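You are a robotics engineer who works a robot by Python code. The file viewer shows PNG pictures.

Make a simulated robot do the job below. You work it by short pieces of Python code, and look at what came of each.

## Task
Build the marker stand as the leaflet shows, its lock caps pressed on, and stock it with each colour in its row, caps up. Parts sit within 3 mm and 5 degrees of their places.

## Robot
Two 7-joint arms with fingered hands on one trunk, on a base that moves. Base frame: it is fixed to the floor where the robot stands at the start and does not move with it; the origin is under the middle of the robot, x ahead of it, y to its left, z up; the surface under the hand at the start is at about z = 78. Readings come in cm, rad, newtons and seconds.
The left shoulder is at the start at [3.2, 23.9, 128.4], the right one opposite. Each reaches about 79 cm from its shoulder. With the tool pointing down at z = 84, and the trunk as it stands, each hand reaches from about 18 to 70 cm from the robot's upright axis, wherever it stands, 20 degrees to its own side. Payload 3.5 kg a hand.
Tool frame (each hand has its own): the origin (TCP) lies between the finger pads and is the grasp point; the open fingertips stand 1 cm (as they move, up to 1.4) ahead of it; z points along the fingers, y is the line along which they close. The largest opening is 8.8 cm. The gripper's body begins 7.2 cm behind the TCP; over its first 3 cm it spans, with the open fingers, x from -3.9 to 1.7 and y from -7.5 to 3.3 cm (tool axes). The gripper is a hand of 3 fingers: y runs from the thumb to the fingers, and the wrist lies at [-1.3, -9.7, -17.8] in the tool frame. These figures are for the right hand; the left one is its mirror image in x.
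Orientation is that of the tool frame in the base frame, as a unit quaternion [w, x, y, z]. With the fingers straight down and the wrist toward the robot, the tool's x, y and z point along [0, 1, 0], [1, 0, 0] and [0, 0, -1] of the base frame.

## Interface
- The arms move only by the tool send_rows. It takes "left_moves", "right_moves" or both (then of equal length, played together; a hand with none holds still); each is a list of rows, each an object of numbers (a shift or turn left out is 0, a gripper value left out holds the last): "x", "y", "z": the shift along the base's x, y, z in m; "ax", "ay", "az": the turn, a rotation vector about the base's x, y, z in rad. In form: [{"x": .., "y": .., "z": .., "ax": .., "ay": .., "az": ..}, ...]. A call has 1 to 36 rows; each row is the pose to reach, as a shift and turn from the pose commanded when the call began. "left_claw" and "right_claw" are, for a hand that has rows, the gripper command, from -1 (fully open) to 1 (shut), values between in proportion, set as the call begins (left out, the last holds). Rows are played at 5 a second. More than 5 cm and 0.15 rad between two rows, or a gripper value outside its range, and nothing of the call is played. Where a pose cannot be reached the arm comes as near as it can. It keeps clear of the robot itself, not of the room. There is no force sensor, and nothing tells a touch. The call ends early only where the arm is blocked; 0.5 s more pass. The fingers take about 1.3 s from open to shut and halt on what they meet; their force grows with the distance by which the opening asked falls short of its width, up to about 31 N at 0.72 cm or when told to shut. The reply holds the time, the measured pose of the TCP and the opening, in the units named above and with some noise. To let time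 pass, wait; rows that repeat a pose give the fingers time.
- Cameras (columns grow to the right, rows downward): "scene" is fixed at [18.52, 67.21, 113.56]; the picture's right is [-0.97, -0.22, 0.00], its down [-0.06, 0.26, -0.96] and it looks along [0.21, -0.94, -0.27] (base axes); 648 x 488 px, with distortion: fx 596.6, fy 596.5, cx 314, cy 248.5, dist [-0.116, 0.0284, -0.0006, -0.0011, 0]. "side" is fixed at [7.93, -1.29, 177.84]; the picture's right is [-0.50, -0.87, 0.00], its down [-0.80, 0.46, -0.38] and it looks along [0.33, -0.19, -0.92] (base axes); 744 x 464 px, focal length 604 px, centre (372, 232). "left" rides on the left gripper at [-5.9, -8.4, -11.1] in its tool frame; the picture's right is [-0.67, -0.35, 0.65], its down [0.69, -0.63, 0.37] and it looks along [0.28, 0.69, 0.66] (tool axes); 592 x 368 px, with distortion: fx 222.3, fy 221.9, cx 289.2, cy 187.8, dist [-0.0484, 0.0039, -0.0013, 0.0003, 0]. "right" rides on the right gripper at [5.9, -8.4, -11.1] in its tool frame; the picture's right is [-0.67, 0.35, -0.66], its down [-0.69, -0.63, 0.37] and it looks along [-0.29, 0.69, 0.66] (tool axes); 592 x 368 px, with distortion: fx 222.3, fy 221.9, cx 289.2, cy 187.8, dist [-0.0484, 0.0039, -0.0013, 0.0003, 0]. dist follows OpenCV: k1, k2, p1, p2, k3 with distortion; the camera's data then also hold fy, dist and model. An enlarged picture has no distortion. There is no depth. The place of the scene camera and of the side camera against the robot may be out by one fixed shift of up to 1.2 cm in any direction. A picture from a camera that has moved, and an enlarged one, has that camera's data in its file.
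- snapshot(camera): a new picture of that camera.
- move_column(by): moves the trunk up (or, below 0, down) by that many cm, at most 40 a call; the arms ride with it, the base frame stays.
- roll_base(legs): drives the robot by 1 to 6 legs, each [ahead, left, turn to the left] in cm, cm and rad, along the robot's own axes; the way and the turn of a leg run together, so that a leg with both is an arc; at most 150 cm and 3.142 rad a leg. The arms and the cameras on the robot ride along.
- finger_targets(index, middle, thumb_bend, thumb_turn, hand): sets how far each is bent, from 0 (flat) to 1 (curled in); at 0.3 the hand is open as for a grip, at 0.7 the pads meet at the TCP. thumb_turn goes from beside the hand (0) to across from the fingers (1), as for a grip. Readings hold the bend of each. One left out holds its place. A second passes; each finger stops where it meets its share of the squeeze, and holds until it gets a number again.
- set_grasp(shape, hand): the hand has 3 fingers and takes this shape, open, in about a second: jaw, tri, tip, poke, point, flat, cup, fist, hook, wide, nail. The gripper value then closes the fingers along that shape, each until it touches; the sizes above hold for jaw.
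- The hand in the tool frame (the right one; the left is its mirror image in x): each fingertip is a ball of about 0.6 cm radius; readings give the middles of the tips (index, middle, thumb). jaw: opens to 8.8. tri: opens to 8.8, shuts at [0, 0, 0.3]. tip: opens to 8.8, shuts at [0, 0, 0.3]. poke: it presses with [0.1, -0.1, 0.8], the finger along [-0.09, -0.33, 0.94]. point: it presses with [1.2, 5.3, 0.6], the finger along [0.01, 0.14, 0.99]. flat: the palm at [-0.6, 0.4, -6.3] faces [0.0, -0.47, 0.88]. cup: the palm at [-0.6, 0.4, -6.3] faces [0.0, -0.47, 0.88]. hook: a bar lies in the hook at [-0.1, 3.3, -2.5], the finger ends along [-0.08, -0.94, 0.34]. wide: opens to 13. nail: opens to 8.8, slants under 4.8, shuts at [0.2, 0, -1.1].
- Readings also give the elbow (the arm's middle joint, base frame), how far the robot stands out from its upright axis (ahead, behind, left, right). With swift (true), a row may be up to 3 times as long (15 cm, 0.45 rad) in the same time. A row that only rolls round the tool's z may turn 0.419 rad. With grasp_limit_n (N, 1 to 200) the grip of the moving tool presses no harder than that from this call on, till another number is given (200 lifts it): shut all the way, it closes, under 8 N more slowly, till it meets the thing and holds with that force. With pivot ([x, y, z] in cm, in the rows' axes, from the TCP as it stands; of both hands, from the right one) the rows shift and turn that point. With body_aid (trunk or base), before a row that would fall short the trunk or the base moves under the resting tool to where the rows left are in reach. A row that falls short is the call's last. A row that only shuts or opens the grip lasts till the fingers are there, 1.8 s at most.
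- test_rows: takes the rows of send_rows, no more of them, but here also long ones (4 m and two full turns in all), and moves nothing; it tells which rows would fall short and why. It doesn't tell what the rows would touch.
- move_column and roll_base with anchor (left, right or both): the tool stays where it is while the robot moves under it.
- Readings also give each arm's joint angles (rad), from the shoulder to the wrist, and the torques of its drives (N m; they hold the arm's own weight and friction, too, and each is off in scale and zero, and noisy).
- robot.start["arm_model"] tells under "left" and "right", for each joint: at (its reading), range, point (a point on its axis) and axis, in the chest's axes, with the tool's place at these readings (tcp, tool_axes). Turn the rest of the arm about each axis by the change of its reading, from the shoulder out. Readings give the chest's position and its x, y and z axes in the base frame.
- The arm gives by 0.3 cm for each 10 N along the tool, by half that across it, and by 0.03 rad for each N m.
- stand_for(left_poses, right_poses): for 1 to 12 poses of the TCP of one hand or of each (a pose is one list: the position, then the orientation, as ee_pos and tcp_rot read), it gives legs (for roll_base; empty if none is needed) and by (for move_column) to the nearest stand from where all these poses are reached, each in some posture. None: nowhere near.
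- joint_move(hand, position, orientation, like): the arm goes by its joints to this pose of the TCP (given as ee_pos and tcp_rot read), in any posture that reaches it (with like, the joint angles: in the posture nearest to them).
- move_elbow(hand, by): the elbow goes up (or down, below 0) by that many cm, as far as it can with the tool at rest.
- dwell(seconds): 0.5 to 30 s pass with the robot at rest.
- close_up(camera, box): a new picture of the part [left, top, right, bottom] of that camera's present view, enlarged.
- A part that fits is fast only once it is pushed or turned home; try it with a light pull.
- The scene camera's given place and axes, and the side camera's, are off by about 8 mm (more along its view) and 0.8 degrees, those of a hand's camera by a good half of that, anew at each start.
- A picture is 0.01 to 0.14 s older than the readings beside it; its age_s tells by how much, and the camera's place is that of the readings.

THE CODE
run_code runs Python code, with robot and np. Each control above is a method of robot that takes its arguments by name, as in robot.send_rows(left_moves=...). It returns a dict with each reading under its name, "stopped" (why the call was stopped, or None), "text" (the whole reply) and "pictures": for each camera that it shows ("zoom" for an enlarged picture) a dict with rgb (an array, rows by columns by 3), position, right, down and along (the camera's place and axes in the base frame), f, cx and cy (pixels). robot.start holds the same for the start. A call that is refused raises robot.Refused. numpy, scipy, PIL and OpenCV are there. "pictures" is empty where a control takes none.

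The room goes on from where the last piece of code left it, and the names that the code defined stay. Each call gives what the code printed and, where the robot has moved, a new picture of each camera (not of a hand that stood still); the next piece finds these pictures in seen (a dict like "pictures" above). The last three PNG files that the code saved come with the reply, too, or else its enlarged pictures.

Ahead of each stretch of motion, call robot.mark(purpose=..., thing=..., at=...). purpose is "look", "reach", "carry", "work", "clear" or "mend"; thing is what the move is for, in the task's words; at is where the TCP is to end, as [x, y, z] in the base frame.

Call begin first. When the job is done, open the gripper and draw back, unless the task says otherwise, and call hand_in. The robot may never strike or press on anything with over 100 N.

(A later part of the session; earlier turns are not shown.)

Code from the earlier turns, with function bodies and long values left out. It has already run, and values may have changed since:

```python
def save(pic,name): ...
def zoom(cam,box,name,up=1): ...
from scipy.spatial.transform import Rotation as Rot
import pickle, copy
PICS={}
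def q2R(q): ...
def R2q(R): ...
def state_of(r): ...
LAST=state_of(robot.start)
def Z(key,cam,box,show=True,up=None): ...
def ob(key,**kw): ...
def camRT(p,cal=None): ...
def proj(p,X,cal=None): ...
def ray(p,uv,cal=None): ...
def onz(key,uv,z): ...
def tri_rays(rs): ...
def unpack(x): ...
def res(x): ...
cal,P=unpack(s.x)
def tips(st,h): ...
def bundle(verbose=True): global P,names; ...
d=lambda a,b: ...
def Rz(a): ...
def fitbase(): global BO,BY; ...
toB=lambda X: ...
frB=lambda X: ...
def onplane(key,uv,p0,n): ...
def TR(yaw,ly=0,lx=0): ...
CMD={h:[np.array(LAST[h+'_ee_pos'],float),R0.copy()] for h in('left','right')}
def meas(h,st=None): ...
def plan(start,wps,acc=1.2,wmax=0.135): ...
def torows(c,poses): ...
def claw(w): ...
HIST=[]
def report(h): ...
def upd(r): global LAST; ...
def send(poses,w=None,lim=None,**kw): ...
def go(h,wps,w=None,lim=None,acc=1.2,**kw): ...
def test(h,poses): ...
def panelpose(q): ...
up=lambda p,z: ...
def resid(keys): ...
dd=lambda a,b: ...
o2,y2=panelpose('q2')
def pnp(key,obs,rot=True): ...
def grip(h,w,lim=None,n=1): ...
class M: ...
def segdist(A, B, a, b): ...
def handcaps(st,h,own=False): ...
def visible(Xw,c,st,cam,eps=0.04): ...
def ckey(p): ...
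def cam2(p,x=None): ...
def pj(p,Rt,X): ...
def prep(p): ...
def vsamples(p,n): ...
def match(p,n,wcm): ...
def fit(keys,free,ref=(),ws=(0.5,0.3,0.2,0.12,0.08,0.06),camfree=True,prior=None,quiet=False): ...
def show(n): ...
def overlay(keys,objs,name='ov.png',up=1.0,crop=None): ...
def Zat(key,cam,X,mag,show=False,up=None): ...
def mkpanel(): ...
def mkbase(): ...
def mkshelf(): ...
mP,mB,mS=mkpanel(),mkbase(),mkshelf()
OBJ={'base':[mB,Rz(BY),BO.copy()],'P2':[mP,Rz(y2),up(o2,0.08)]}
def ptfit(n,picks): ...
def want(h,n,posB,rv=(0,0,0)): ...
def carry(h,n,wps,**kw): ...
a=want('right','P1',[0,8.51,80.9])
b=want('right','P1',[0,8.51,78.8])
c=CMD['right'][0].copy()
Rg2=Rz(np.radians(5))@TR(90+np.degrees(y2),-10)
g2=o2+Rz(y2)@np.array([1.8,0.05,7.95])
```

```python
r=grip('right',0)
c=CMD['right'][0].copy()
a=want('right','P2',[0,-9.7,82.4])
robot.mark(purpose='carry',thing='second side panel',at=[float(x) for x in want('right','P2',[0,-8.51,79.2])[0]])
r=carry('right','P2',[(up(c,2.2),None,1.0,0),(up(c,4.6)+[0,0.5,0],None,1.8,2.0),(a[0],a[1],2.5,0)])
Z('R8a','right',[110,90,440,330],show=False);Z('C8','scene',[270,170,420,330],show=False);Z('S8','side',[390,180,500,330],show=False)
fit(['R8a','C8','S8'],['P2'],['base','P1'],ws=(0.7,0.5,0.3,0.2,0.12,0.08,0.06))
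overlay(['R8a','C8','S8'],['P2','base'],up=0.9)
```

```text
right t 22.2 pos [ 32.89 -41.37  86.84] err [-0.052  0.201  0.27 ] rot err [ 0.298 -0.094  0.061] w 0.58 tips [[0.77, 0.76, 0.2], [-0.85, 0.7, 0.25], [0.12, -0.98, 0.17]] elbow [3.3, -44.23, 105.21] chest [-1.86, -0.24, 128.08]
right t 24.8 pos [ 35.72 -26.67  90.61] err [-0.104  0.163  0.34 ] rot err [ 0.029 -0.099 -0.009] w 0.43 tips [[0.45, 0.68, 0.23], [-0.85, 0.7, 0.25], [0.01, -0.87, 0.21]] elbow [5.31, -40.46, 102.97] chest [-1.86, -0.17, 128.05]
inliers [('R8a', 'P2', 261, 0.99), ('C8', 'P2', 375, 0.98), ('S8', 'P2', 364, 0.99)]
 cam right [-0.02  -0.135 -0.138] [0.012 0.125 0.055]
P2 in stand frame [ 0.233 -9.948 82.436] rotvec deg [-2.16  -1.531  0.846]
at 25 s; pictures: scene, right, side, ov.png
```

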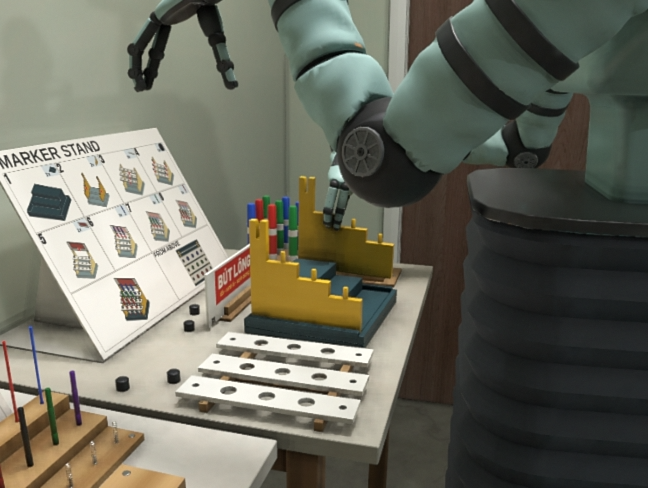

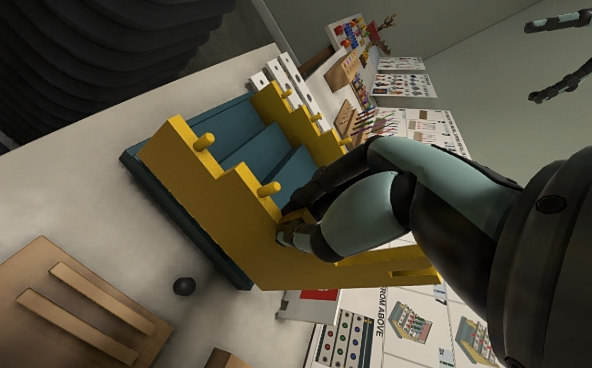

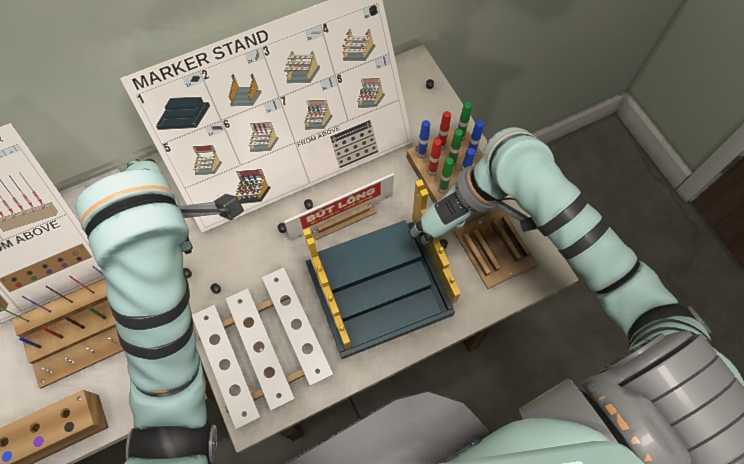

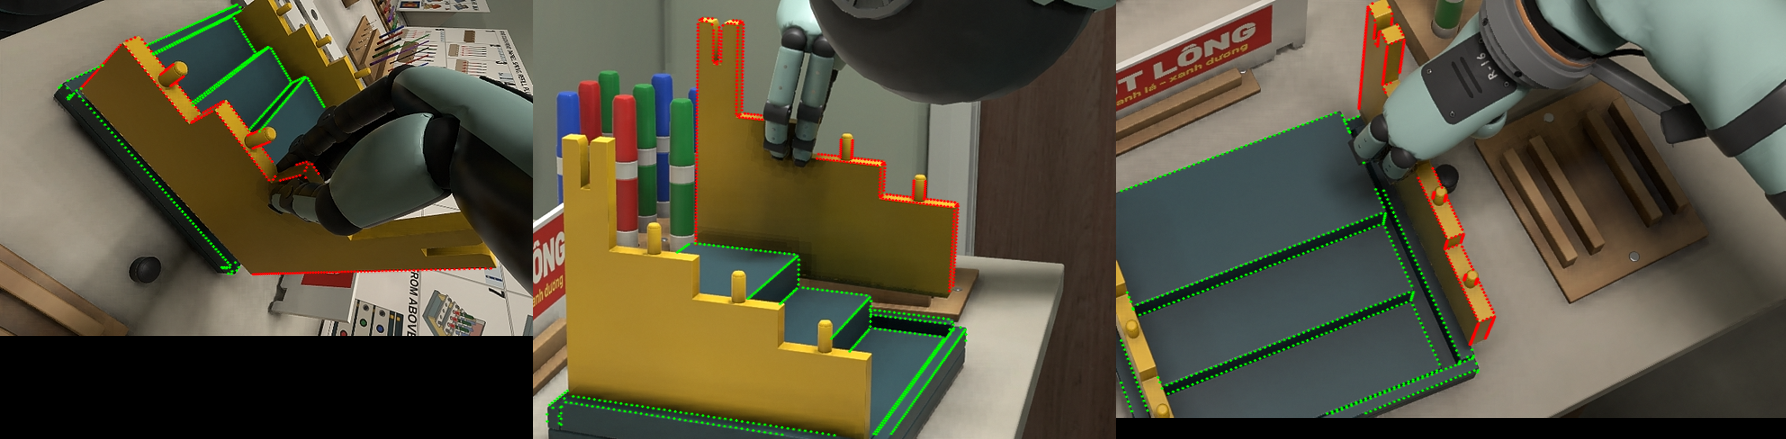

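```python
a=want('right','P2',[0.02,-8.6,81.9]);b=want('right','P2',[0.02,-8.54,81.2])
r=carry('right','P2',[(a[0],a[1],0.6,0.3),(b[0],b[1],0.5)])
Z('R9a','right',[110,90,440,330],show=False);Z('C9','scene',[270,170,420,330],show=False);Z('S9','side',[390,180,500,330],show=False)
fit(['R9a','C9','S9'],['P2'],['base','P1'],ws=(0.3,0.2,0.12,0.08,0.06))
m,R,t=OBJ['P2'];e=toB(t);rv=np.degrees(Rot.from_matrix(Rz(BY).T@R).as_rotvec())
if abs(e[0])<0.2 and abs(e[1]+8.51)<0.2 and np.abs(rv).max()<1.2:
    a=want('right','P2',[0.02,-8.51,80.8]);b=want('right','P2',[0.02,-8.51,78.85])
    robot.mark(purpose='work',thing='second side panel',at=[float(x) for x in b[0]])
    r=carry('right','P2',[(a[0],a[1],0.5,0.1),(b[0],b[1],0.5)])
    print(LAST['right_joint torques'],HIST[-2]['right_joint torques'])
    OBJ['P2'][2][2]=79.2
    Z('R9a','right',[110,90,440,330],show=False);Z('C9','scene',[270,170,420,330],show=False);Z('S9','side',[390,180,500,330],show=False)
    fit(['R9a','C9','S9'],['P2'],['base','P1'],ws=(0.3,0.2,0.12,0.08,0.06))
overlay(['R9a','C9'],['P2','base'],up=0.9)
```

```text
right t 26.0 pos [ 35.83 -25.65  89.24] err [-0.143  0.105  0.245] rot err [ 0.073 -0.124  0.117] w 0.43 tips [[0.45, 0.68, 0.23], [-0.85, 0.7, 0.25], [0.01, -0.87, 0.21]] elbow [5.57, -39.43, 102.22] chest [-1.91, -0.2, 127.95]
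inliers [('R9a', 'P2', 258, 0.97), ('C9', 'P2', 373, 0.97), ('S9', 'P2', 353, 1.0)]
 cam right [-0.035 -0.132 -0.12 ] [-0.054  0.095  0.01 ]
P2 in stand frame [-0.034 -8.521 81.092] rotvec deg [-0.044 -0.055  0.035]
right t 27.3 pos [ 35.93 -25.55  87.31] err [-0.105  0.209  0.559] rot err [-0.1   -0.397  0.139] w 0.41 tips [[0.45, 0.68, 0.23], [-0.85, 0.7, 0.25], [0.01, -0.87, 0.21]] elbow [5.41, -38.69, 101.94] chest [-1.99, 0.0, 127.96]
[3.91, 4.97, 2.01, 2.37, -0.26, -0.29, -0.05] [7.22, 5.47, 4.11, 4.3, 0.25, 0.39, -0.05]
inliers [('R9a', 'P2', 254, 0.97), ('C9', 'P2', 358, 0.99), ('S9', 'P2', 346, 0.99)]
 cam right [-0.059 -0.024 -0.139] [-0.033  0.125 -0.033]
P2 in stand frame [ 0.034 -8.493 79.27 ] rotvec deg [-0.229  0.025 -0.046]
at 27 s; pictures: scene, right, side, ov.png
```

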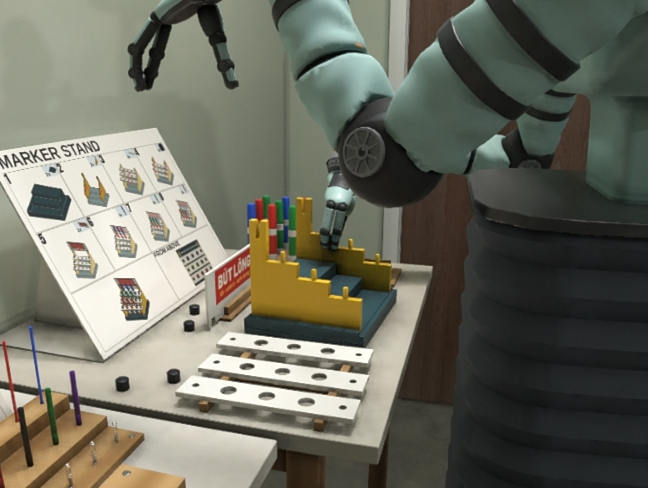

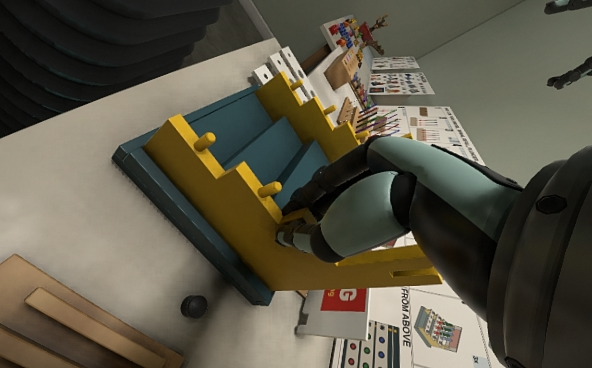

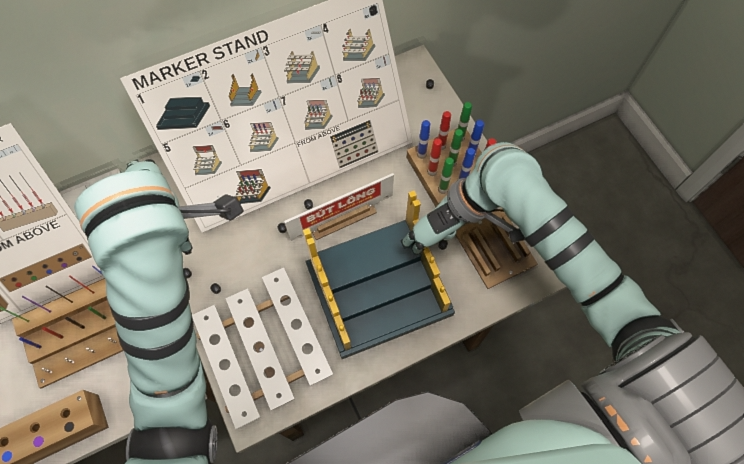

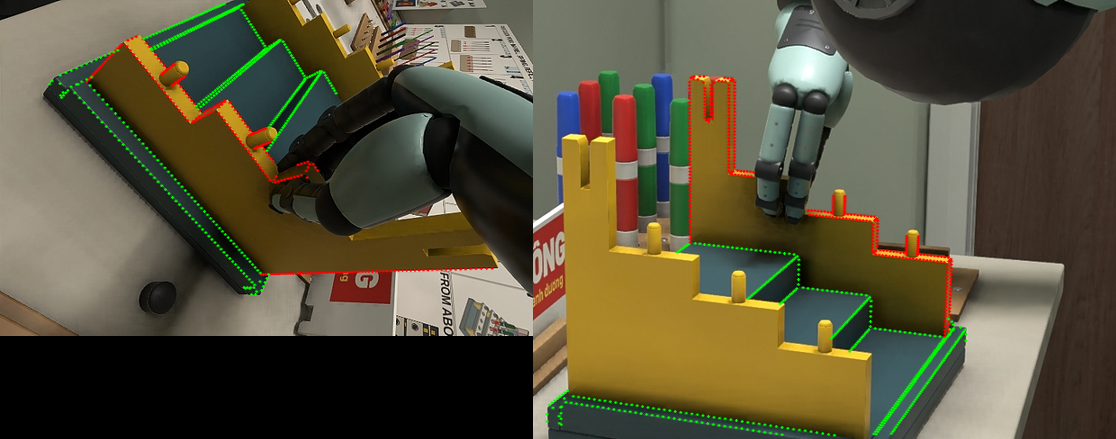

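```python
def totool(st,h,X): p,R=meas(h,st);return (np.asarray(X)-p)@R
for k,pts in[('Rh2',[(686,38),(617,80),(443,535)]),('R1a',[(762,40),(688,103),(617,338)]),('R3a',[(742,82),(667,153),(638,282)])]:
    p,R=meas('right',PICS[k]['state'])
    print(k,PICS[k]['state']['right_fingertips'],[totool(PICS[k]['state'],'right',onplane(k,uv,p+R[:,0]*x,R[:,0])) for uv,x in zip(pts,(1.45,1.3,0.8))])
SU=[-5.75,-1.25,3.25];SZ=[79.25+5.62,79.25+7.62,79.25+9.63]
poses=[]
for s_,i in(('s3',0),('s2',1),('s1',2)):
    m,R,t=OBJ[s_];yw=np.degrees(np.arctan2(R[1,0],R[0,0]));print(s_,t,yw)
    g=up(t,0.55);d=frB([SU[i],0,SZ[i]+0.55])
    poses+=[(up(g,10),TR(yw-2)),(g,TR(yw-2)),(up(g,14),TR(yw-2)),(up(d,8),TR(np.degrees(BY)-2)),(d,TR(np.degrees(BY)-2)),(up(d,12),TR(np.degrees(BY)-2))]
test('left',poses[:12]);
```

```text
Rh2 [[0.5, 4.88, 0.22], [-0.97, 5.03, 0.37], [0.0, -5.0, 0.2]] [array([ 1.45 ,  3.609, -3.398]), array([ 1.3  ,  4.011, -1.603]), array([ 0.8  , -4.407, -1.724])]
R1a [[0.51, 2.31, 0.26], [-0.89, 2.28, 0.3], [0.0, -2.4, 0.27]] [array([ 1.45 ,  3.176, -3.31 ]), array([ 1.3  ,  2.566, -1.278]), array([ 0.8  , -3.262, -1.764])]
R3a [[0.31, 0.72, 0.3], [-0.89, 0.73, 0.31], [-0.02, -1.03, 0.16]] [array([ 1.45 ,  1.503, -3.461]), array([ 1.3  ,  0.582, -1.673]), array([ 0.8  , -2.3  , -1.843])]
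s3 [36.582 -2.092 79.175] -93.28991207788863
s2 [36.214  4.899 79.172] -93.72283198285592
s1 [36.366 10.873 79.165] -93.3994038088869
left hand would fall short: row 4 (row 4: the arm would meet the robot's body; short by 1.0 cm and 0.087 rad; another posture of the arm reaches the last pose; with body_aid the robot looks for a place from which the rows are in reach)
left fingertips at the last pose, as now bent (base frame): [[38.7, -18.2, 99.4], [39.1, -16.8, 99.3], [29.0, -16.0, 99.5]]
at 27 s; pictures: scene, side
```

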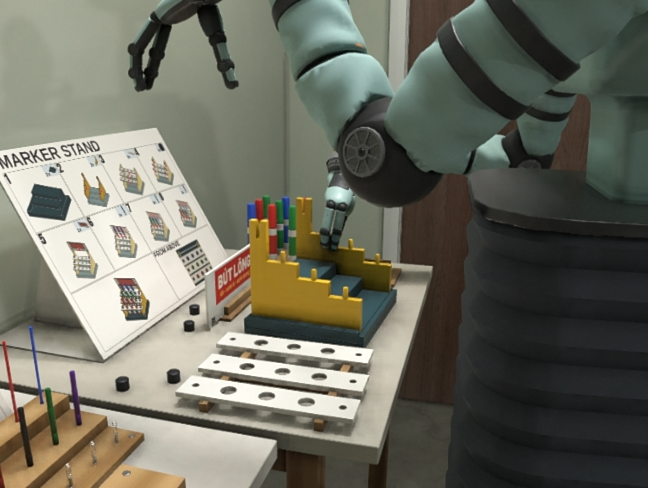

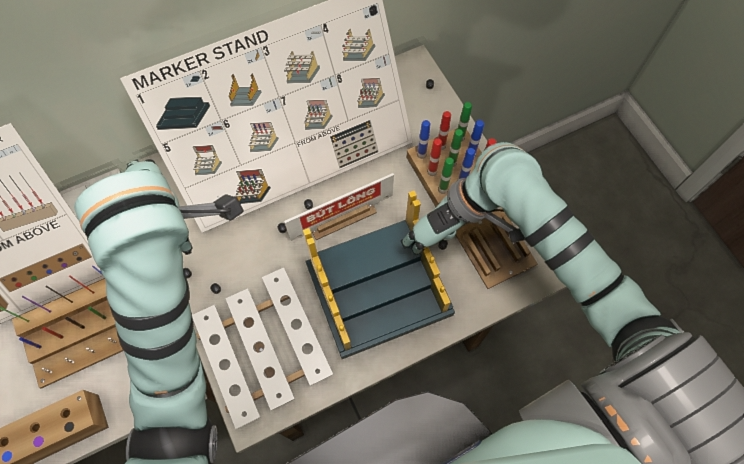

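```python
RW=(np.array([36.5,-37,99.]),TR(85,-10))
def test2(lp,rp=None):
    rp=[RW]*len(lp) if rp is None else rp
    r=robot.test_rows(left_moves=torows(CMD['left'],lp),right_moves=torows(CMD['right'],rp));print(r['text'].split('\n')[0][:700]);return r
test2(poses[:12]);test2(poses[:3]+poses[15:18]);
for yw in(-10,-30,-50,-70,-90,-98):
    for u in(-5.75,):
        print(yw,end=' ');test2(poses[:1]+[(frB([u,0,92]),TR(yw)),(frB([u,0,85.4]),TR(yw))])
for v in(2,4,6):
    print(v,end=' ');test2(poses[:1]+[(frB([-5.75,v,92]),TR(-10)),(frB([-5.75,v,85.4]),TR(-10))])
print('flipped',end=' ');test2(poses[:1]+[(frB([-5.75,0,92]),TR(-140)),(frB([-5.75,0,85.4]),TR(-188))])
r=robot.stand_for(left_poses=[[float(x) for x in list(p)+R2q(R)] for p,R in [poses[1],poses[3],poses[4],poses[13],poses[16]]]);print(r['text'])
```

```text
left hand would fall short: row 4 (row 4: the arm would meet the robot's body; short by 1.0 cm and 0.087 rad; another posture of the arm reaches the last pose; with body_aid the robot looks for a place from which the rows are in reach)
every row is in reach
-10 left hand would fall short: row 2 (row 2: the arm would meet the robot's body; short by 2.1 cm and 0.192 rad; another posture of the arm reaches the last pose; with body_aid the robot looks for a place from which the rows are in reach)
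-30 every row is in reach
-50 every row is in reach
-70 every row is in reach
-90 every row is in reach
-98 every row is in reach
2 left hand would fall short: row 2 (row 2: the arm would meet the robot's body; short by 1.4 cm and 0.14 rad; another posture of the arm reaches the last pose; with body_aid the robot looks for a place from which the rows are in reach)
4 left hand would fall short: row 2 (row 2: the arm would meet the robot's body; short by 0.7 cm and 0.087 rad; another posture of the arm reaches the last pose; with body_aid the robot looks for a place from which the rows are in reach)
6 every row is in reach
flipped left hand would fall short: row 3 (row 3: the arm would meet the robot's body; short by 3.7 cm and 3.037 rad; the last pose is in reach with the trunk moved by -15.0 cm; with body_aid the robot looks for a place from which the rows are in reach)
legs: []
by: -20.0
at 27 s; pictures: scene, side
```

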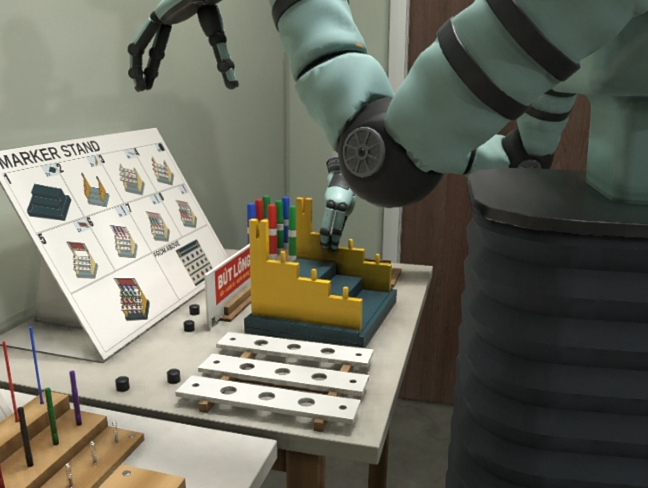

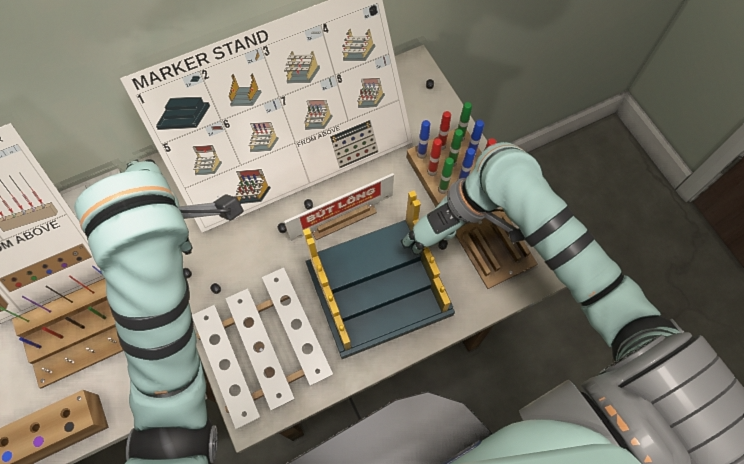

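```python
def test1(h,ps):
    r=robot.test_rows(**{h+'_moves':torows(CMD[h],ps)});print(r['text'].split('\n')[0][:400]);return r
c=CMD['right']
for s_ in('s1','s2','s3'):
    m,R,t=OBJ[s_];yw=np.degrees(np.arctan2(R[1,0],R[0,0]))+180;g=up(t,0.55)
    for i in range(3):
        d=frB([SU[i],0,SZ[i]+0.55]);print(s_,i,end=' ')
        test1('right',[(up(c[0],9),c[1]),(up(g,14),TR(yw+2)),(g,TR(yw+2)),(up(g,14),TR(yw+2)),(up(d,8),TR(-6)),(d,TR(-6))])
for i in(1,2):
    d=frB([SU[i],0,SZ[i]+0.55]);print('left',i,end=' ');test2(poses[:3]+[(up(d,6),TR(-10)),(d,TR(-10))])
d=frB([SU[0],0,SZ[0]+0.55])
for dz in(3,): 
  for via in([40,-14,100],[45,-16,93],[33,-16,110]):
    print('left via',via,end=' ');test2(poses[:3]+[(np.array(via),TR(-10)),(up(d,dz),TR(-10)),(d,TR(-10))])
print('left via yaw',end=' ');test2(poses[:3]+[(up(d,8),TR(-70)),(up(d,3),TR(-10)),(d,TR(-10))])
```

```text
s1 0 every row is in reach
s1 1 every row is in reach
s1 2 every row is in reach
s2 0 every row is in reach
s2 1 every row is in reach
s2 2 every row is in reach
s3 0 every row is in reach
s3 1 every row is in reach
s3 2 every row is in reach
left 1 every row is in reach
left 2 every row is in reach
left via [40, -14, 100] every row is in reach
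left via [45, -16, 93] every row is in reach
left via [33, -16, 110] every row is in reach
left via yaw every row is in reach
at 27 s; pictures: scene, side
```

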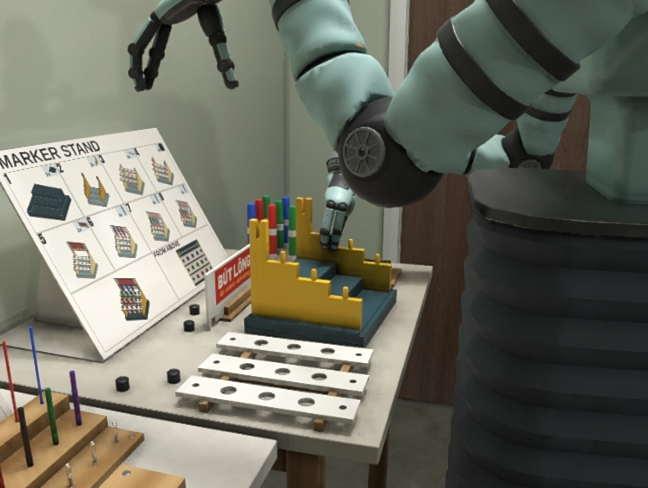

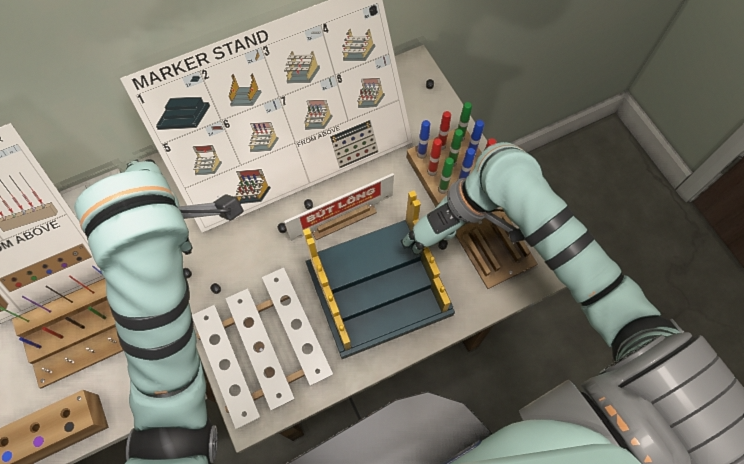

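```python
src3=r'''
def tipsfor(h,w):
    sg=1 if h=='right' else -1;y=w/2+0.58
    return [[0.5*sg,y,0.28],[-0.9*sg,y,0.28],[0,-y-0.05,0.25]]
def caps_tool(h,tp,own=False):
    sg=1 if h=='right' else -1;tp=np.array(tp);C=[]
    for i,mx,a,b,zp in((0,0.9,2.1,0.42,-3.4),(1,-1.5,3.1,0.48,-3.6)):
        pip=np.array([(0.35*tp[i][0]+0.65*mx*sg),a+b*tp[i][1],zp]);mcp=np.array([mx*sg,1.7+0.6*i,-7.2]);dip=0.58*tp[i]+0.42*pip+[0,0.15+0.2*i,0]
        C+=[(tp[i],tp[i]+[0,0,-.01],0.62),(tp[i]+[0,.3,.1],dip,0.5),(dip,dip+[0,0,-.01],0.78),(dip,pip,0.72),(pip,mcp,0.88)]
    tm=np.array([0,-2.7+0.3*tp[2][1],-4.6]);ip=np.array([0,-1.8+0.58*tp[2][1],-1.8])
    C+=[(tp[2],tp[2]+[0,0,-.01],0.62),(tp[2]+[0,-.3,.05],ip,0.52),(ip,tm,0.88),(tm,np.array([0,-3.6,-8.5]),1.35),(np.array([-0.4*sg,0.6,-8.6]),np.array([-1*sg,-5,-12.]),2.4)]
    if not own: C+=[(np.array([-1.2*sg,-6.5,-13.5]),np.array([-1.3*sg,-9.7,-17.8]),4.8),(np.array([6*sg,-8.8,-11.6]),np.array([1*sg,-8,-15.]),2.0)]
    return C
def handcaps(st,h,own=False):
    p,R=meas(h,st);sg=1 if h=='right' else -1
    C=[(p+R@a,p+R@b,r+(0.05 if own else 0.12)) for a,b,r in caps_tool(h,st[h+'_fingertips'],own)]
    if not own: C+=[(p+R@np.array([-1.3*sg,-9.7,-17.8]),np.array(st[h+'_elbow']),5.8),(np.array(st[h+'_elbow']),np.array([3,-24.*sg,st['chest position'][2]]),6.5)]
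    return C
def sdist(X,n):
    m,R,t=OBJ[n];Y=(X-t)@R;d=np.full(len(X),99.)
    for lo,hi in m.boxes:
        q=np.maximum(lo-Y,Y-hi);d=np.minimum(d,np.linalg.norm(np.maximum(q,0),axis=1)+np.minimum(q.max(1),0))
    for (x,y,r0,z0,r1,z1) in m.cyls:
        q=np.stack([np.hypot(Y[:,0]-x,Y[:,1]-y)-max(r0,r1),np.maximum(z0-Y[:,2],Y[:,2]-z1-(0.2 if r0<0.4 else 0))],1);d=np.minimum(d,np.linalg.norm(np.maximum(q,0),axis=1)+np.minimum(q.max(1),0))
    return d
def clear(h,poses,w,held=None,skip=(),start=None,thr=1.5,heldpose=None):
    start=CMD[h] if start is None else start
    C=caps_tool(h,tipsfor(h,w));Xs=np.concatenate([a+(b-a)*np.linspace(0,1,5)[:,None] for a,b,r in C]);rs=np.repeat([r for a,b,r in C],5)
    if held:
        m,R,t=OBJ[held];Xl=np.concatenate([m.X]+[np.array([[x+r0*np.cos(a),y+r0*np.sin(a),z] for a in np.arange(0,6.28,.5) for z in np.linspace(z0,z1,6)]) for x,y,r0,z0,r1,z1 in m.cyls]);Xh=(Xl@R.T+t-start[0])@start[1]
    ps=[tuple(start)]+list(poses);best={}
    for i in range(len(ps)-1):
        rv=Rot.from_matrix(ps[i+1][1]@ps[i][1].T).as_rotvec()
        for s in(0.33,0.66,1):
            p=ps[i][0]*(1-s)+ps[i+1][0]*s;R=Rot.from_rotvec(rv*s).as_matrix()@ps[i][1]
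            for n in OBJ:
                if n==held or n in skip: continue
                d=sdist(Xs@R.T+p,n)-rs;j=d.argmin()
                if d[j]<best.get(('hand',n),(thr,))[0]: best[('hand',n)]=(round(float(d[j]),2),i,'seg%d'%(j//5))
                if held:
                    d=sdist(Xh@R.T+p,n).min()
                    if d<best.get(('held',n),(thr,))[0]: best[('held',n)]=(round(float(d),2),i)
    print('rows',len(poses),'clearances',best)
def mksign():
    m=M();h=0.2
    prof=[(-10,0),(-10,8),(10,8),(10,0),(9.25,0),(9.1,.25),(9.1,NOTCH),(7.9,NOTCH),(7.9,.25),(7.75,0),(-7.75,0),(-7.9,.25),(-7.9,NOTCH),(-9.1,NOTCH),(-9.1,.25),(-9.25,0),(-10,0)]
    for a,b in zip(prof[:-1],prof[1:]):
        for s in(-h,h): m.segs.append(((s,a[0],a[1]),(s,b[0],b[1])))
    for a,b in zip(LAB,LAB[1:]+LAB[:1]): m.segs.append(((-h-.01,*a),(-h-.01,*b)))
    m.box((-h,-10,NOTCH),(h,10,8),edges=False)
    for a,b in((-10,-9.1),(-7.9,7.9),(9.1,10)): m.box((-h,a,0),(h,b,2),edges=False)
    return m.done(0.2)
def mkcap():
    m=M();m.cyls.append((0,0,CR,0,CR,CH));m.circ+=[((0,0,CH),CR),((0,0,0),CR)];return m.done(0.2)
def mkbox(lo,hi):
    m=M();m.box(lo,hi);return m.done(0.5)
'''
open('mods2.py','w').write(src3);exec(src3)
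d_=P['lTL']-P['lTR'];ys=np.arctan2(d_[1],d_[0])-np.pi/2;os_=(P['lTL']+P['lTR'])/2;nn=Rz(ys)[:,0];print(np.degrees(ys),os_)
f_=lambda X:(X-os_)@Rz(ys)
for n in('lTL','lTR','lBL','lBR','gTL','gTR'): print(n,f_(P[n]))
for k,uv in[('Cg1',(351,156)),('Cg1',(375,701)),('Cg1',(399,609)),('Cg1',(437,580)),('Cg1',(440,625)),('Cg1',(867,209)),('Cg1',(841,231)),('Cg1',(885,250)),('Cg1',(578,492)),('Sg',(1040,273)),('Sg',(179,654))]: print(k,uv,f_(onplane(k,uv,os_,nn)))
print('thick',f_(onplane('Cg1',(327,154),P['gTL'],Rz(ys)[:,1])),f_(onplane('Cg1',(351,156),P['gTL'],Rz(ys)[:,1])))
for n in('cap1','cap2','cap3','cap4','cap6'):print(n,P[n])
dv=P['cap2']-PICS['Cc1']['position'];dv[2]=0;dv/=np.linalg.norm(dv)
a,b,c_,e=[onplane('Cc1',uv,P['cap2'],dv) for uv in[(715,305),(867,277),(721,400),(795,254)]];print(np.linalg.norm((a-b)[:2]),a,b,c_,e)
ZT=78.08
for uv in[(721,403),(873,382)]: print(onz('Cc1',uv,ZT))
print('cap5',onz('S1h',(132,672),79.3))
```

```text
-3.1190228778592335 [ 50.021 -18.     86.315]
lTL [-0.     7.48   0.001]
lTR [-0.    -7.48  -0.001]
lBL [ 0.026  7.502 -5.166]
lBR [ 0.014 -7.498 -5.171]
gTL [0.062 9.948 0.302]
gTR [ 0.057 -9.984  0.269]
Cg1 (351, 156) [-0.    10.155  0.283]
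Cg1 (375, 701) [ 0.    10.169 -7.643]
Cg1 (399, 609) [ 0.     9.294 -6.62 ]
Cg1 (437, 580) [ 0.     8.042 -6.671]
Cg1 (440, 625) [ 0.     8.006 -7.368]
Cg1 (867, 209) [ 0.    -8.996 -6.629]
Cg1 (841, 231) [ 0.    -7.792 -6.624]
Cg1 (885, 250) [-0.    -9.791 -7.612]
Cg1 (578, 492) [ 0.     3.107 -7.177]
Sg (1040, 273) [ 0.    -9.906 -7.676]
Sg (179, 654) [ 0.    10.031 -7.369]
thick [0.456 9.948 0.205] [0.101 9.948 0.209]
cap1 [54.224 10.296 79.322]
cap2 [49.152  6.995 79.313]
cap3 [53.601 -7.737 79.316]
cap4 [ 55.454 -13.908  79.311]
cap6 [ 66.92  -46.565  79.315]
1.5915713971383703 [49.898  7.374 79.11 ] [48.48   6.653 79.241] [49.902  7.376 77.989] [49.132  6.985 79.602]
[49.791  7.593 78.08 ]
[48.412  6.798 78.08 ]
cap5 [ 36.977 -30.845  79.3  ]
at 27 s; pictures: none, as the robot has not moved
```

```python
NOTCH=1.0;LAB=[(-7.49,2.5),(-7.49,7.67),(7.49,7.67),(7.49,2.5)];CR=0.795;CH=1.17
mG=mksign();mC=mkcap()
OBJ['sign']=[mG,Rz(ys),os_+0.2*nn-[0,0,7.67]]
P['cap5']=onz('S1h',(132,672),79.3)
for i in range(1,7): OBJ['cap%d'%i]=[mC,np.eye(3),np.array([*P['cap%d'%i][:2],ZT])]
ex=(P['mk1']-P['mk7'])/2;ey=(P['mk3']-P['mk1'])/2
P['mk6']=P['mk5']+ey;P['mk9']=P['mk8']+ey
def mkmarker(L=12.5):
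    m=M();m.cyls+=[(0,0,.79,-L,.79,-4.4),(0,0,.83,-4.3,.72,-0.4)];m.circ.append(((0,0,0),.52));m.boxes.append((np.array([-.4,-.4,-4.5]),np.array([.4,.4,0])));return m.done(0.2)
mM=mkmarker()
for i in range(1,10): OBJ['mk%d'%i]=[mM,np.eye(3),P['mk%d'%i].copy()];print(i,P['mk%d'%i])
OBJ['blk']=[mkbox((-6.2,-6.2,-3),(6.2,6.2,0)),Rz(np.radians(-3.2)),np.array([*P['mk5'][:2],P['blkFL'][2]])]
OBJ['table']=[mkbox((-26,-35,-3),(30,32,0)),Rz(np.radians(-3.2)),np.array([48,-18,ZT])]
Z('Cg2','scene',[195,235,275,335],show=False);Z('Sg2','side',[270,165,410,250],show=False);Z('Cc2','scene',[105,360,195,400],show=False);Z('Sc2','side',[170,255,240,305],show=False)
Z('Lg2','left',[420,60,592,230],show=False);Z('Lc2','left',[340,220,430,290],show=False);Z('Ls2','left',[370,200,592,368],show=False);Z('Sc5','side',[420,225,470,262],show=False);Z('Sc6','side',[405,65,455,100],show=False)
UP={('cap%d'%i):[.3,.3,.01,.001,.001,.001] for i in range(1,7)}
fit(['Cg2','Sg2','Lg2','Ls2','Cc2','Sc2','Lc2'],['sign','cap1','cap2','cap3','cap4'],['base','s1','s2','s3','P1'],ws=(0.2,0.12,0.08,0.06),prior=UP)
fit(['Sc5','Sc6'],['cap5','cap6'],[],ws=(0.2,0.12,0.08,0.06),prior=UP,camfree=False)
overlay(['Cg2','Lc2','Sc5'],['sign','cap1','cap2','cap3','cap4','cap5'],up=0.9)
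for n in OBJ:
    if n[:3] in('cap','sig'): print(n,OBJ[n][2])
# leaflet corners
print(onz('Sm',(360,386),ZT),onz('L0a',(175,72),ZT))
```

```text
1 [ 53.241 -36.197  91.16 ]
2 [ 53.032 -40.174  91.169]
3 [ 52.768 -44.146  91.177]
4 [ 49.254 -35.995  91.157]
5 [ 49.001 -39.981  91.154]
6 [ 48.764 -43.956  91.163]
7 [ 45.268 -35.784  91.161]
8 [ 45.024 -39.777  91.162]
9 [ 44.787 -43.752  91.171]
inliers [('Cg2', 'sign', 439, 0.93), ('Cg2', 'cap3', 97, 0.69), ('Cg2', 'cap4', 95, 0.72), ('Sg2', 'sign', 553, 0.92), ('Sg2', 'cap3', 76, 0.88), ('Sg2', 'cap4', 97, 0.9), ('Lg2', 'sign', 543, 0.94), ('Lg2', 'cap3', 96, 0.83), ('Lg2', 'cap4', 96, 0.89), ('Ls2', 'sign', 23, 0.87), ('Ls2', 'cap1', 96, 0.89), ('Ls2', 'cap2', 96, 0.84), ('Ls2', 'cap3', 8, 1.0), ('Cc2', 'cap1', 96, 0.58), ('Cc2', 'cap2', 96, 0.64), ('Sc2', 'cap2', 74, 0.89), ('Lc2', 'cap1', 96, 0.94), ('Lc2', 'cap2', 96, 1.0)]
 cam left [0.075 0.261 0.039] [-0.358  0.168 -0.009]
 cam side [-0.004 -0.003 -0.004] [ 0.007 -0.003 -0.039]
 cam scene [ 0.002 -0.007  0.009] [ 0.001 -0.03  -0.018]
sign in stand frame [14.86   1.077 78.616] rotvec deg [-0.117 -0.112  4.703]
cap1 in stand frame [14.852 29.704 78.07 ] rotvec deg [ 0.    -0.002  7.979]
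cap2 in stand frame [10.304 25.756 78.069] rotvec deg [ 0.007 -0.008  7.979]
cap3 in stand frame [16.798 11.708 78.077] rotvec deg [ 0.    -0.004  7.979]
cap4 in stand frame [19.446  5.85  78.08 ] rotvec deg [-0.001 -0.001  7.979]
inliers [('Sc5', 'cap5', 67, 0.93), ('Sc6', 'cap6', 96, 0.83)]
cap5 in stand frame [  3.436 -13.488  78.08 ] rotvec deg [-0.003 -0.     7.979]
cap6 in stand frame [ 35.324 -24.969  78.08 ] rotvec deg [-0.001  0.001  7.979]
sign [ 50.246 -18.023  78.616]
cap1 [54.211 10.328 78.07 ]
cap2 [49.16   7.049 78.069]
cap3 [53.641 -7.764 78.077]
cap4 [ 55.451 -13.933  78.08 ]
cap5 [ 36.911 -30.862  78.08 ]
cap6 [ 66.897 -46.658  78.08 ]
[ 57.468 -36.98   78.08 ] [60.173  5.023 78.08 ]
at 27 s; pictures: ov.png
```

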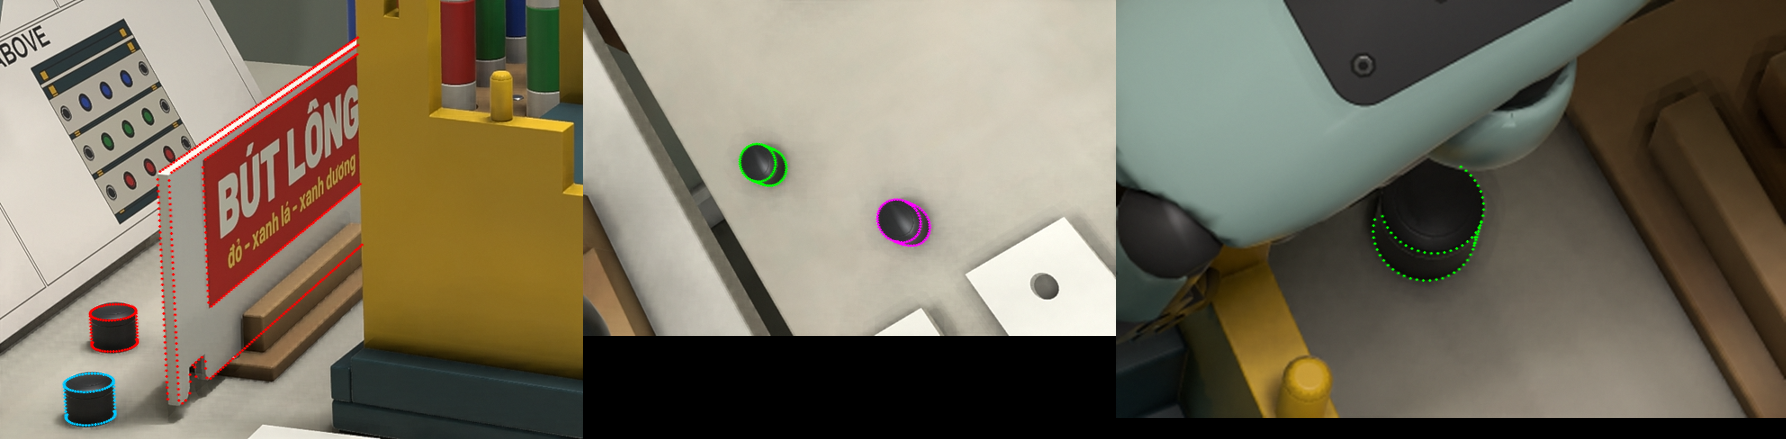

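```python
c=CMD['right'][0].copy();Rr=CMD['right'][1]
robot.mark(purpose='clear',thing='second side panel',at=[float(x) for x in RW[0]])
rel=[(up(c,0.2),Rr),(up(c,0.3),Rr),(up(c,0.35),Rr)]
pth=plan(rel[-1],[(up(c,8.5),None,2.0,3.0),(RW[0],RW[1],3.0)])
clear('right',pth,3.4)
r=send({'right':rel+pth},{'right':3.4})
Z('C10','scene',[230,180,420,345],show=False);Z('S10','side',[290,180,480,360],show=False)
fit(['C10','S10'],['P1','P2'],['base','s1','s2','s3'],ws=(0.2,0.12,0.08,0.06))
def shelfgrasp(s_):
    m,R,t=OBJ[s_];yw=np.degrees(np.arctan2(R[1,0],R[0,0]));Rg=TR(yw-2)
    return up(t,0.3+0.28)-0.15*Rg[:,0],Rg
g,Rg=shelfgrasp('s3')
pth=plan(CMD['left'],[(up(g,15)+[0,1.5,0],Rg,3.2,5),(up(g,2.2),Rg,2.0)])
clear('left',pth+[(g,Rg)],4.9);test1('left',pth)
robot.mark(purpose='reach',thing='first shelf',at=[float(x) for x in g])
r=send({'left':pth},{'left':4.9})
Z('L11','left',[190,100,520,340]);Zat('C11','scene',g+[0,0,2],4,True);Zat('S11','side',g,4,True);
```

```text
rows 10 clearances {('hand', 'P2'): (1.04, 1, 'seg0')}
right t 30.3 pos [ 36.46 -36.81  99.35] err [-0.04  0.19  0.35] rot err [ 0.107  0.001 -0.17 ] w 3.47 tips [[0.57, 2.31, 0.25], [-0.97, 2.32, 0.29], [0.0, -2.39, 0.18]] elbow [6.24, -47.4, 109.46] chest [-1.85, -0.25, 127.99]
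inliers [('C10', 'P1', 450, 0.94), ('C10', 'P2', 433, 0.97), ('S10', 'P1', 461, 0.93), ('S10', 'P2', 437, 0.98)]
P1 in stand frame [ 0.036  8.515 79.235] rotvec deg [0.052 0.068 0.216]
P2 in stand frame [ 0.042 -8.51  79.272] rotvec deg [-0.246  0.034 -0.101]
rows 22 clearances {('hand', 'P1'): (0.58, 21, 'seg9'), ('hand', 'base'): (0.28, 21, 'seg7'), ('hand', 's2'): (1.01, 21, 'seg11'), ('hand', 's3'): (0.39, 21, 'seg0'), ('hand', 'table'): (0.77, 21, 'seg0')}
every row is in reach
left t 35.6 pos [36.42 -2.11 82.24] err [-0.013 -0.032  0.285] rot err [0.234 0.104 0.132] w 4.8 tips [[-0.5, 2.97, 0.26], [0.91, 3.11, 0.4], [-0.01, -3.05, 0.28]] elbow [17.32, 27.26, 101.75] chest [-1.94, -0.17, 128.0]
at 36 s; pictures: scene, right, left, side, L11.png, C11.png, S11.png
```

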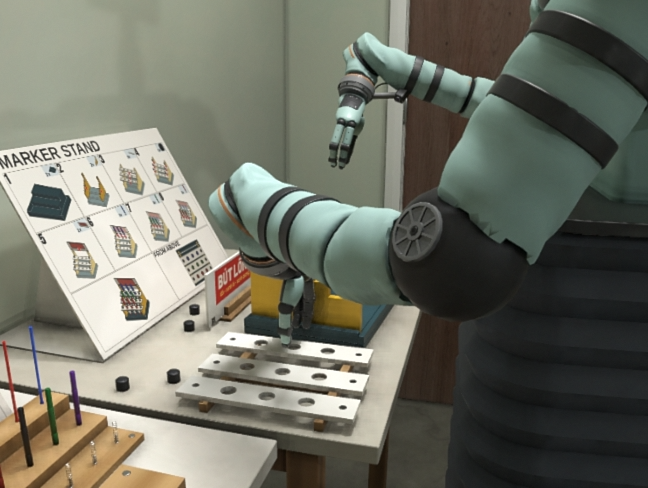

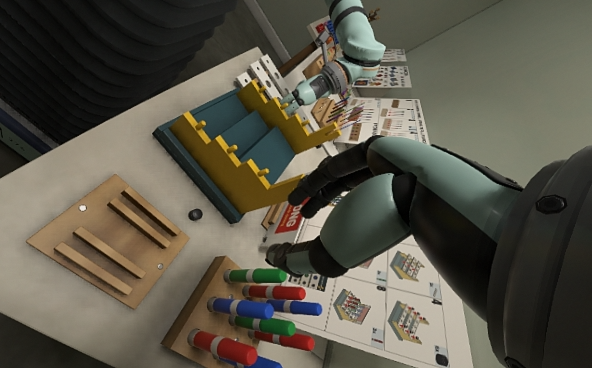

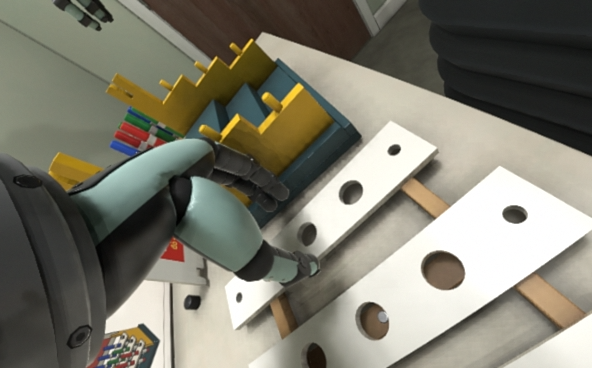

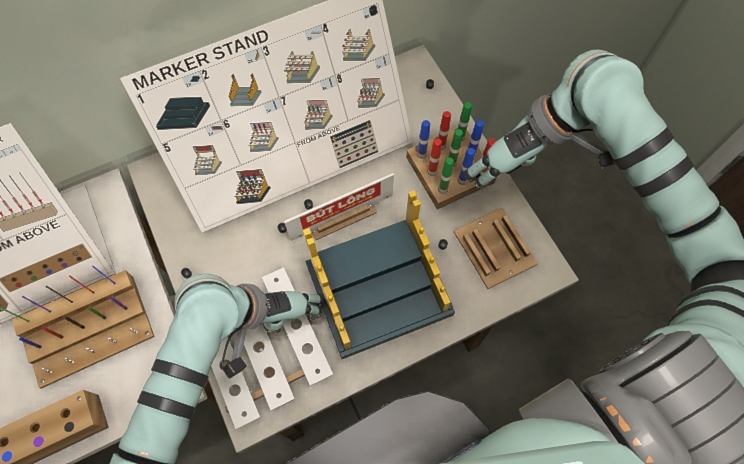

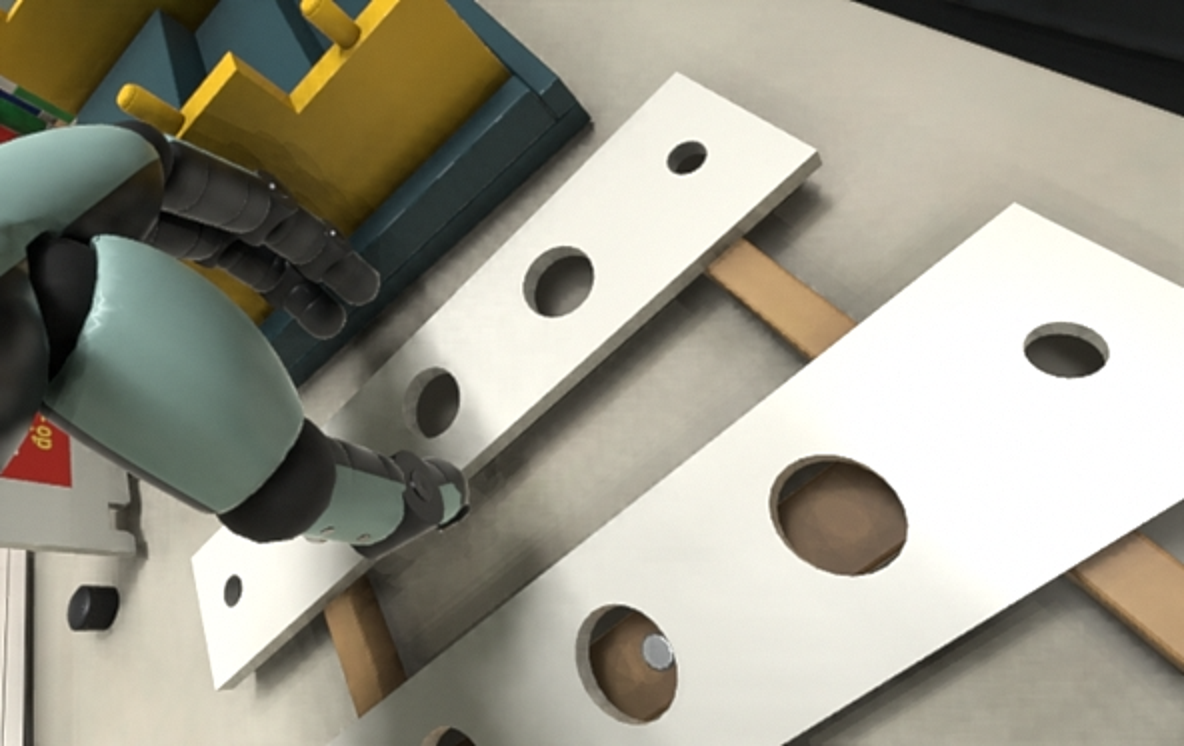

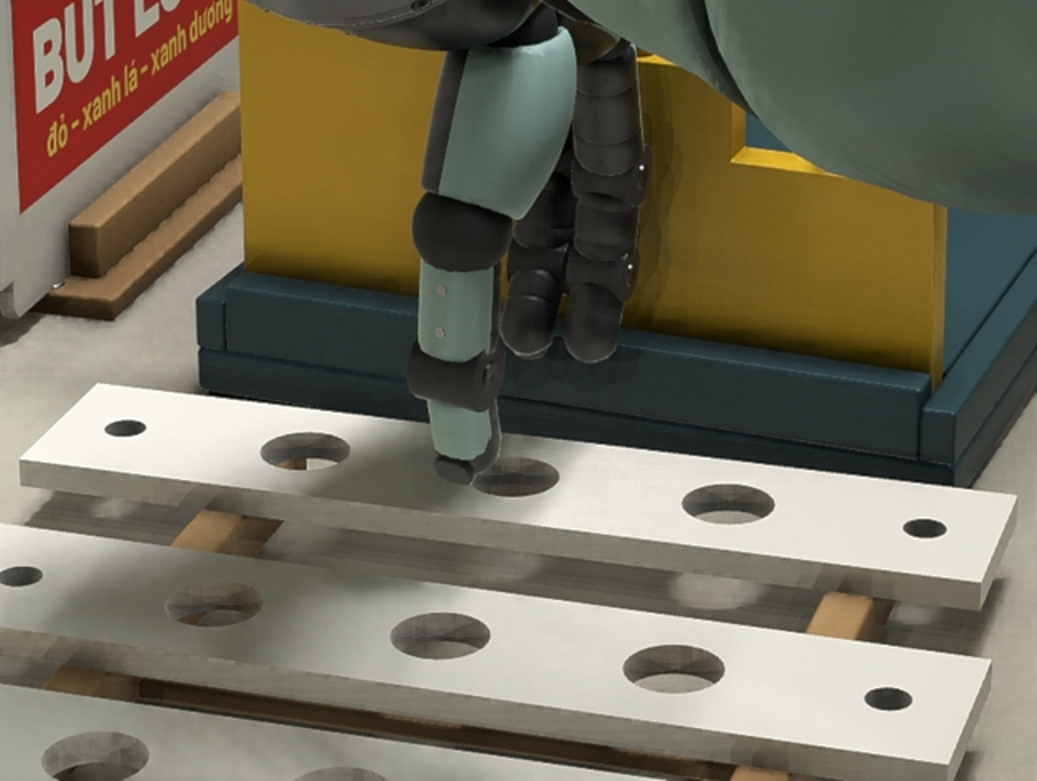

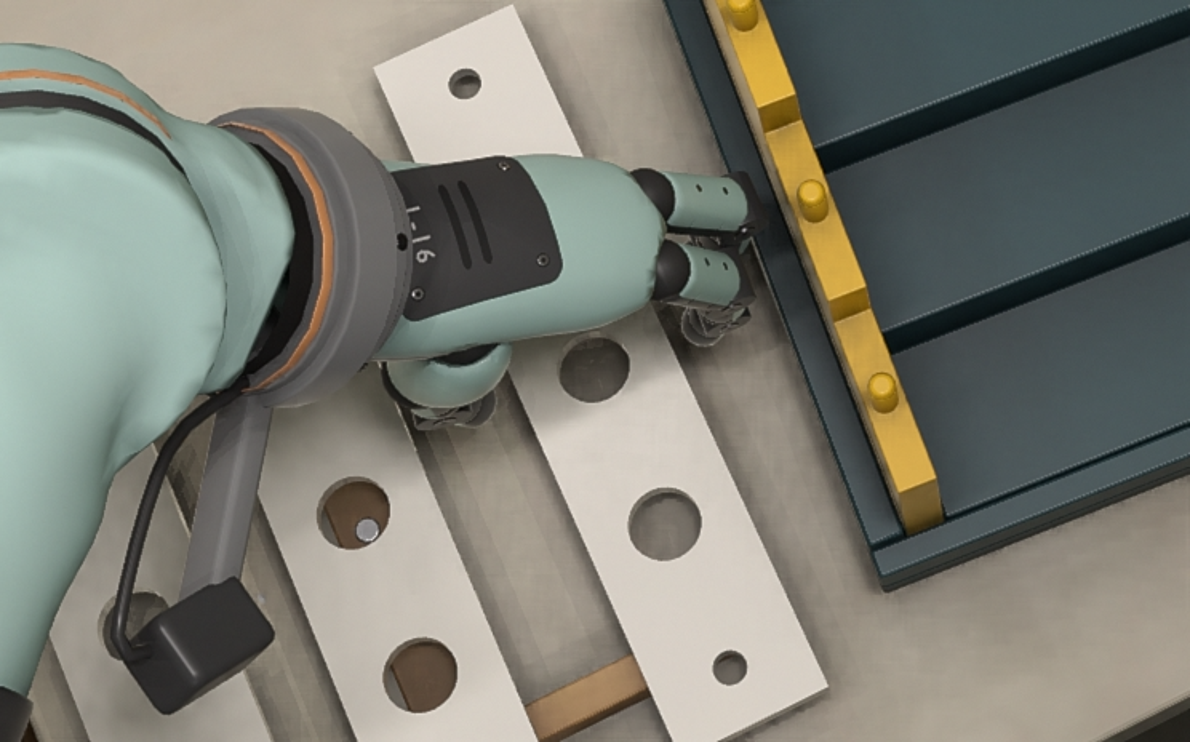

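```python
fit(['L11'],[],['base','s1','s2','s3','P1','P2'],ws=(0.5,0.3,0.2,0.12,0.08,0.06))
def ray2(k,uv):
    p=PICS[k];R,t=cam2(p);uv=np.array(uv)/p['up'];d=R@np.array([(uv[0]-p['cx'])/p['f'],(uv[1]-p['cy'])/p['f'],1]);return t,d/np.linalg.norm(d)
def tri(*a):
    rs=[ray2(k,uv) for k,uv in a];X=tri_rays(rs);return X,[round(float(np.linalg.norm(np.cross(X-t,d))),3) for t,d in rs]
Tm=tips(LAST,'left');Tc=CMD['left'][0]+np.array(LAST['left_fingertips'])@CMD['left'][1].T
T3=[]
for i,a in enumerate([[('C11',(591,334)),('L11',(354,280)),('S11',(704,324))],[('C11',(529,327)),('L11',(320,312))],[('C11',(470,457)),('L11',(441,484)),('S11',(474,403))]]):
    X,e=tri(*a);T3.append(X);print(X,e,'vs reading',X-Tm[i],'vs cmd',X-Tc[i])
```

```text
inliers []
 cam left [ 0.348 -0.17  -0.179] [ 0.132  0.094 -0.004]
[35.618 -5.026 81.85 ] [0.067, 0.089, 0.034] vs reading [-0.037 -0.004 -0.12 ] vs cmd [-0.043 -0.036  0.155]
[37.164 -5.718 81.525] [0.036, 0.036] vs reading [ 0.118 -0.431 -0.301] vs cmd [ 0.111 -0.46  -0.03 ]
[36.681  0.896 81.571] [0.05, 0.078, 0.065] vs reading [-0.002 -0.033 -0.401] vs cmd [-0.023 -0.064 -0.104]
at 36 s; pictures: none, as the robot has not moved
```

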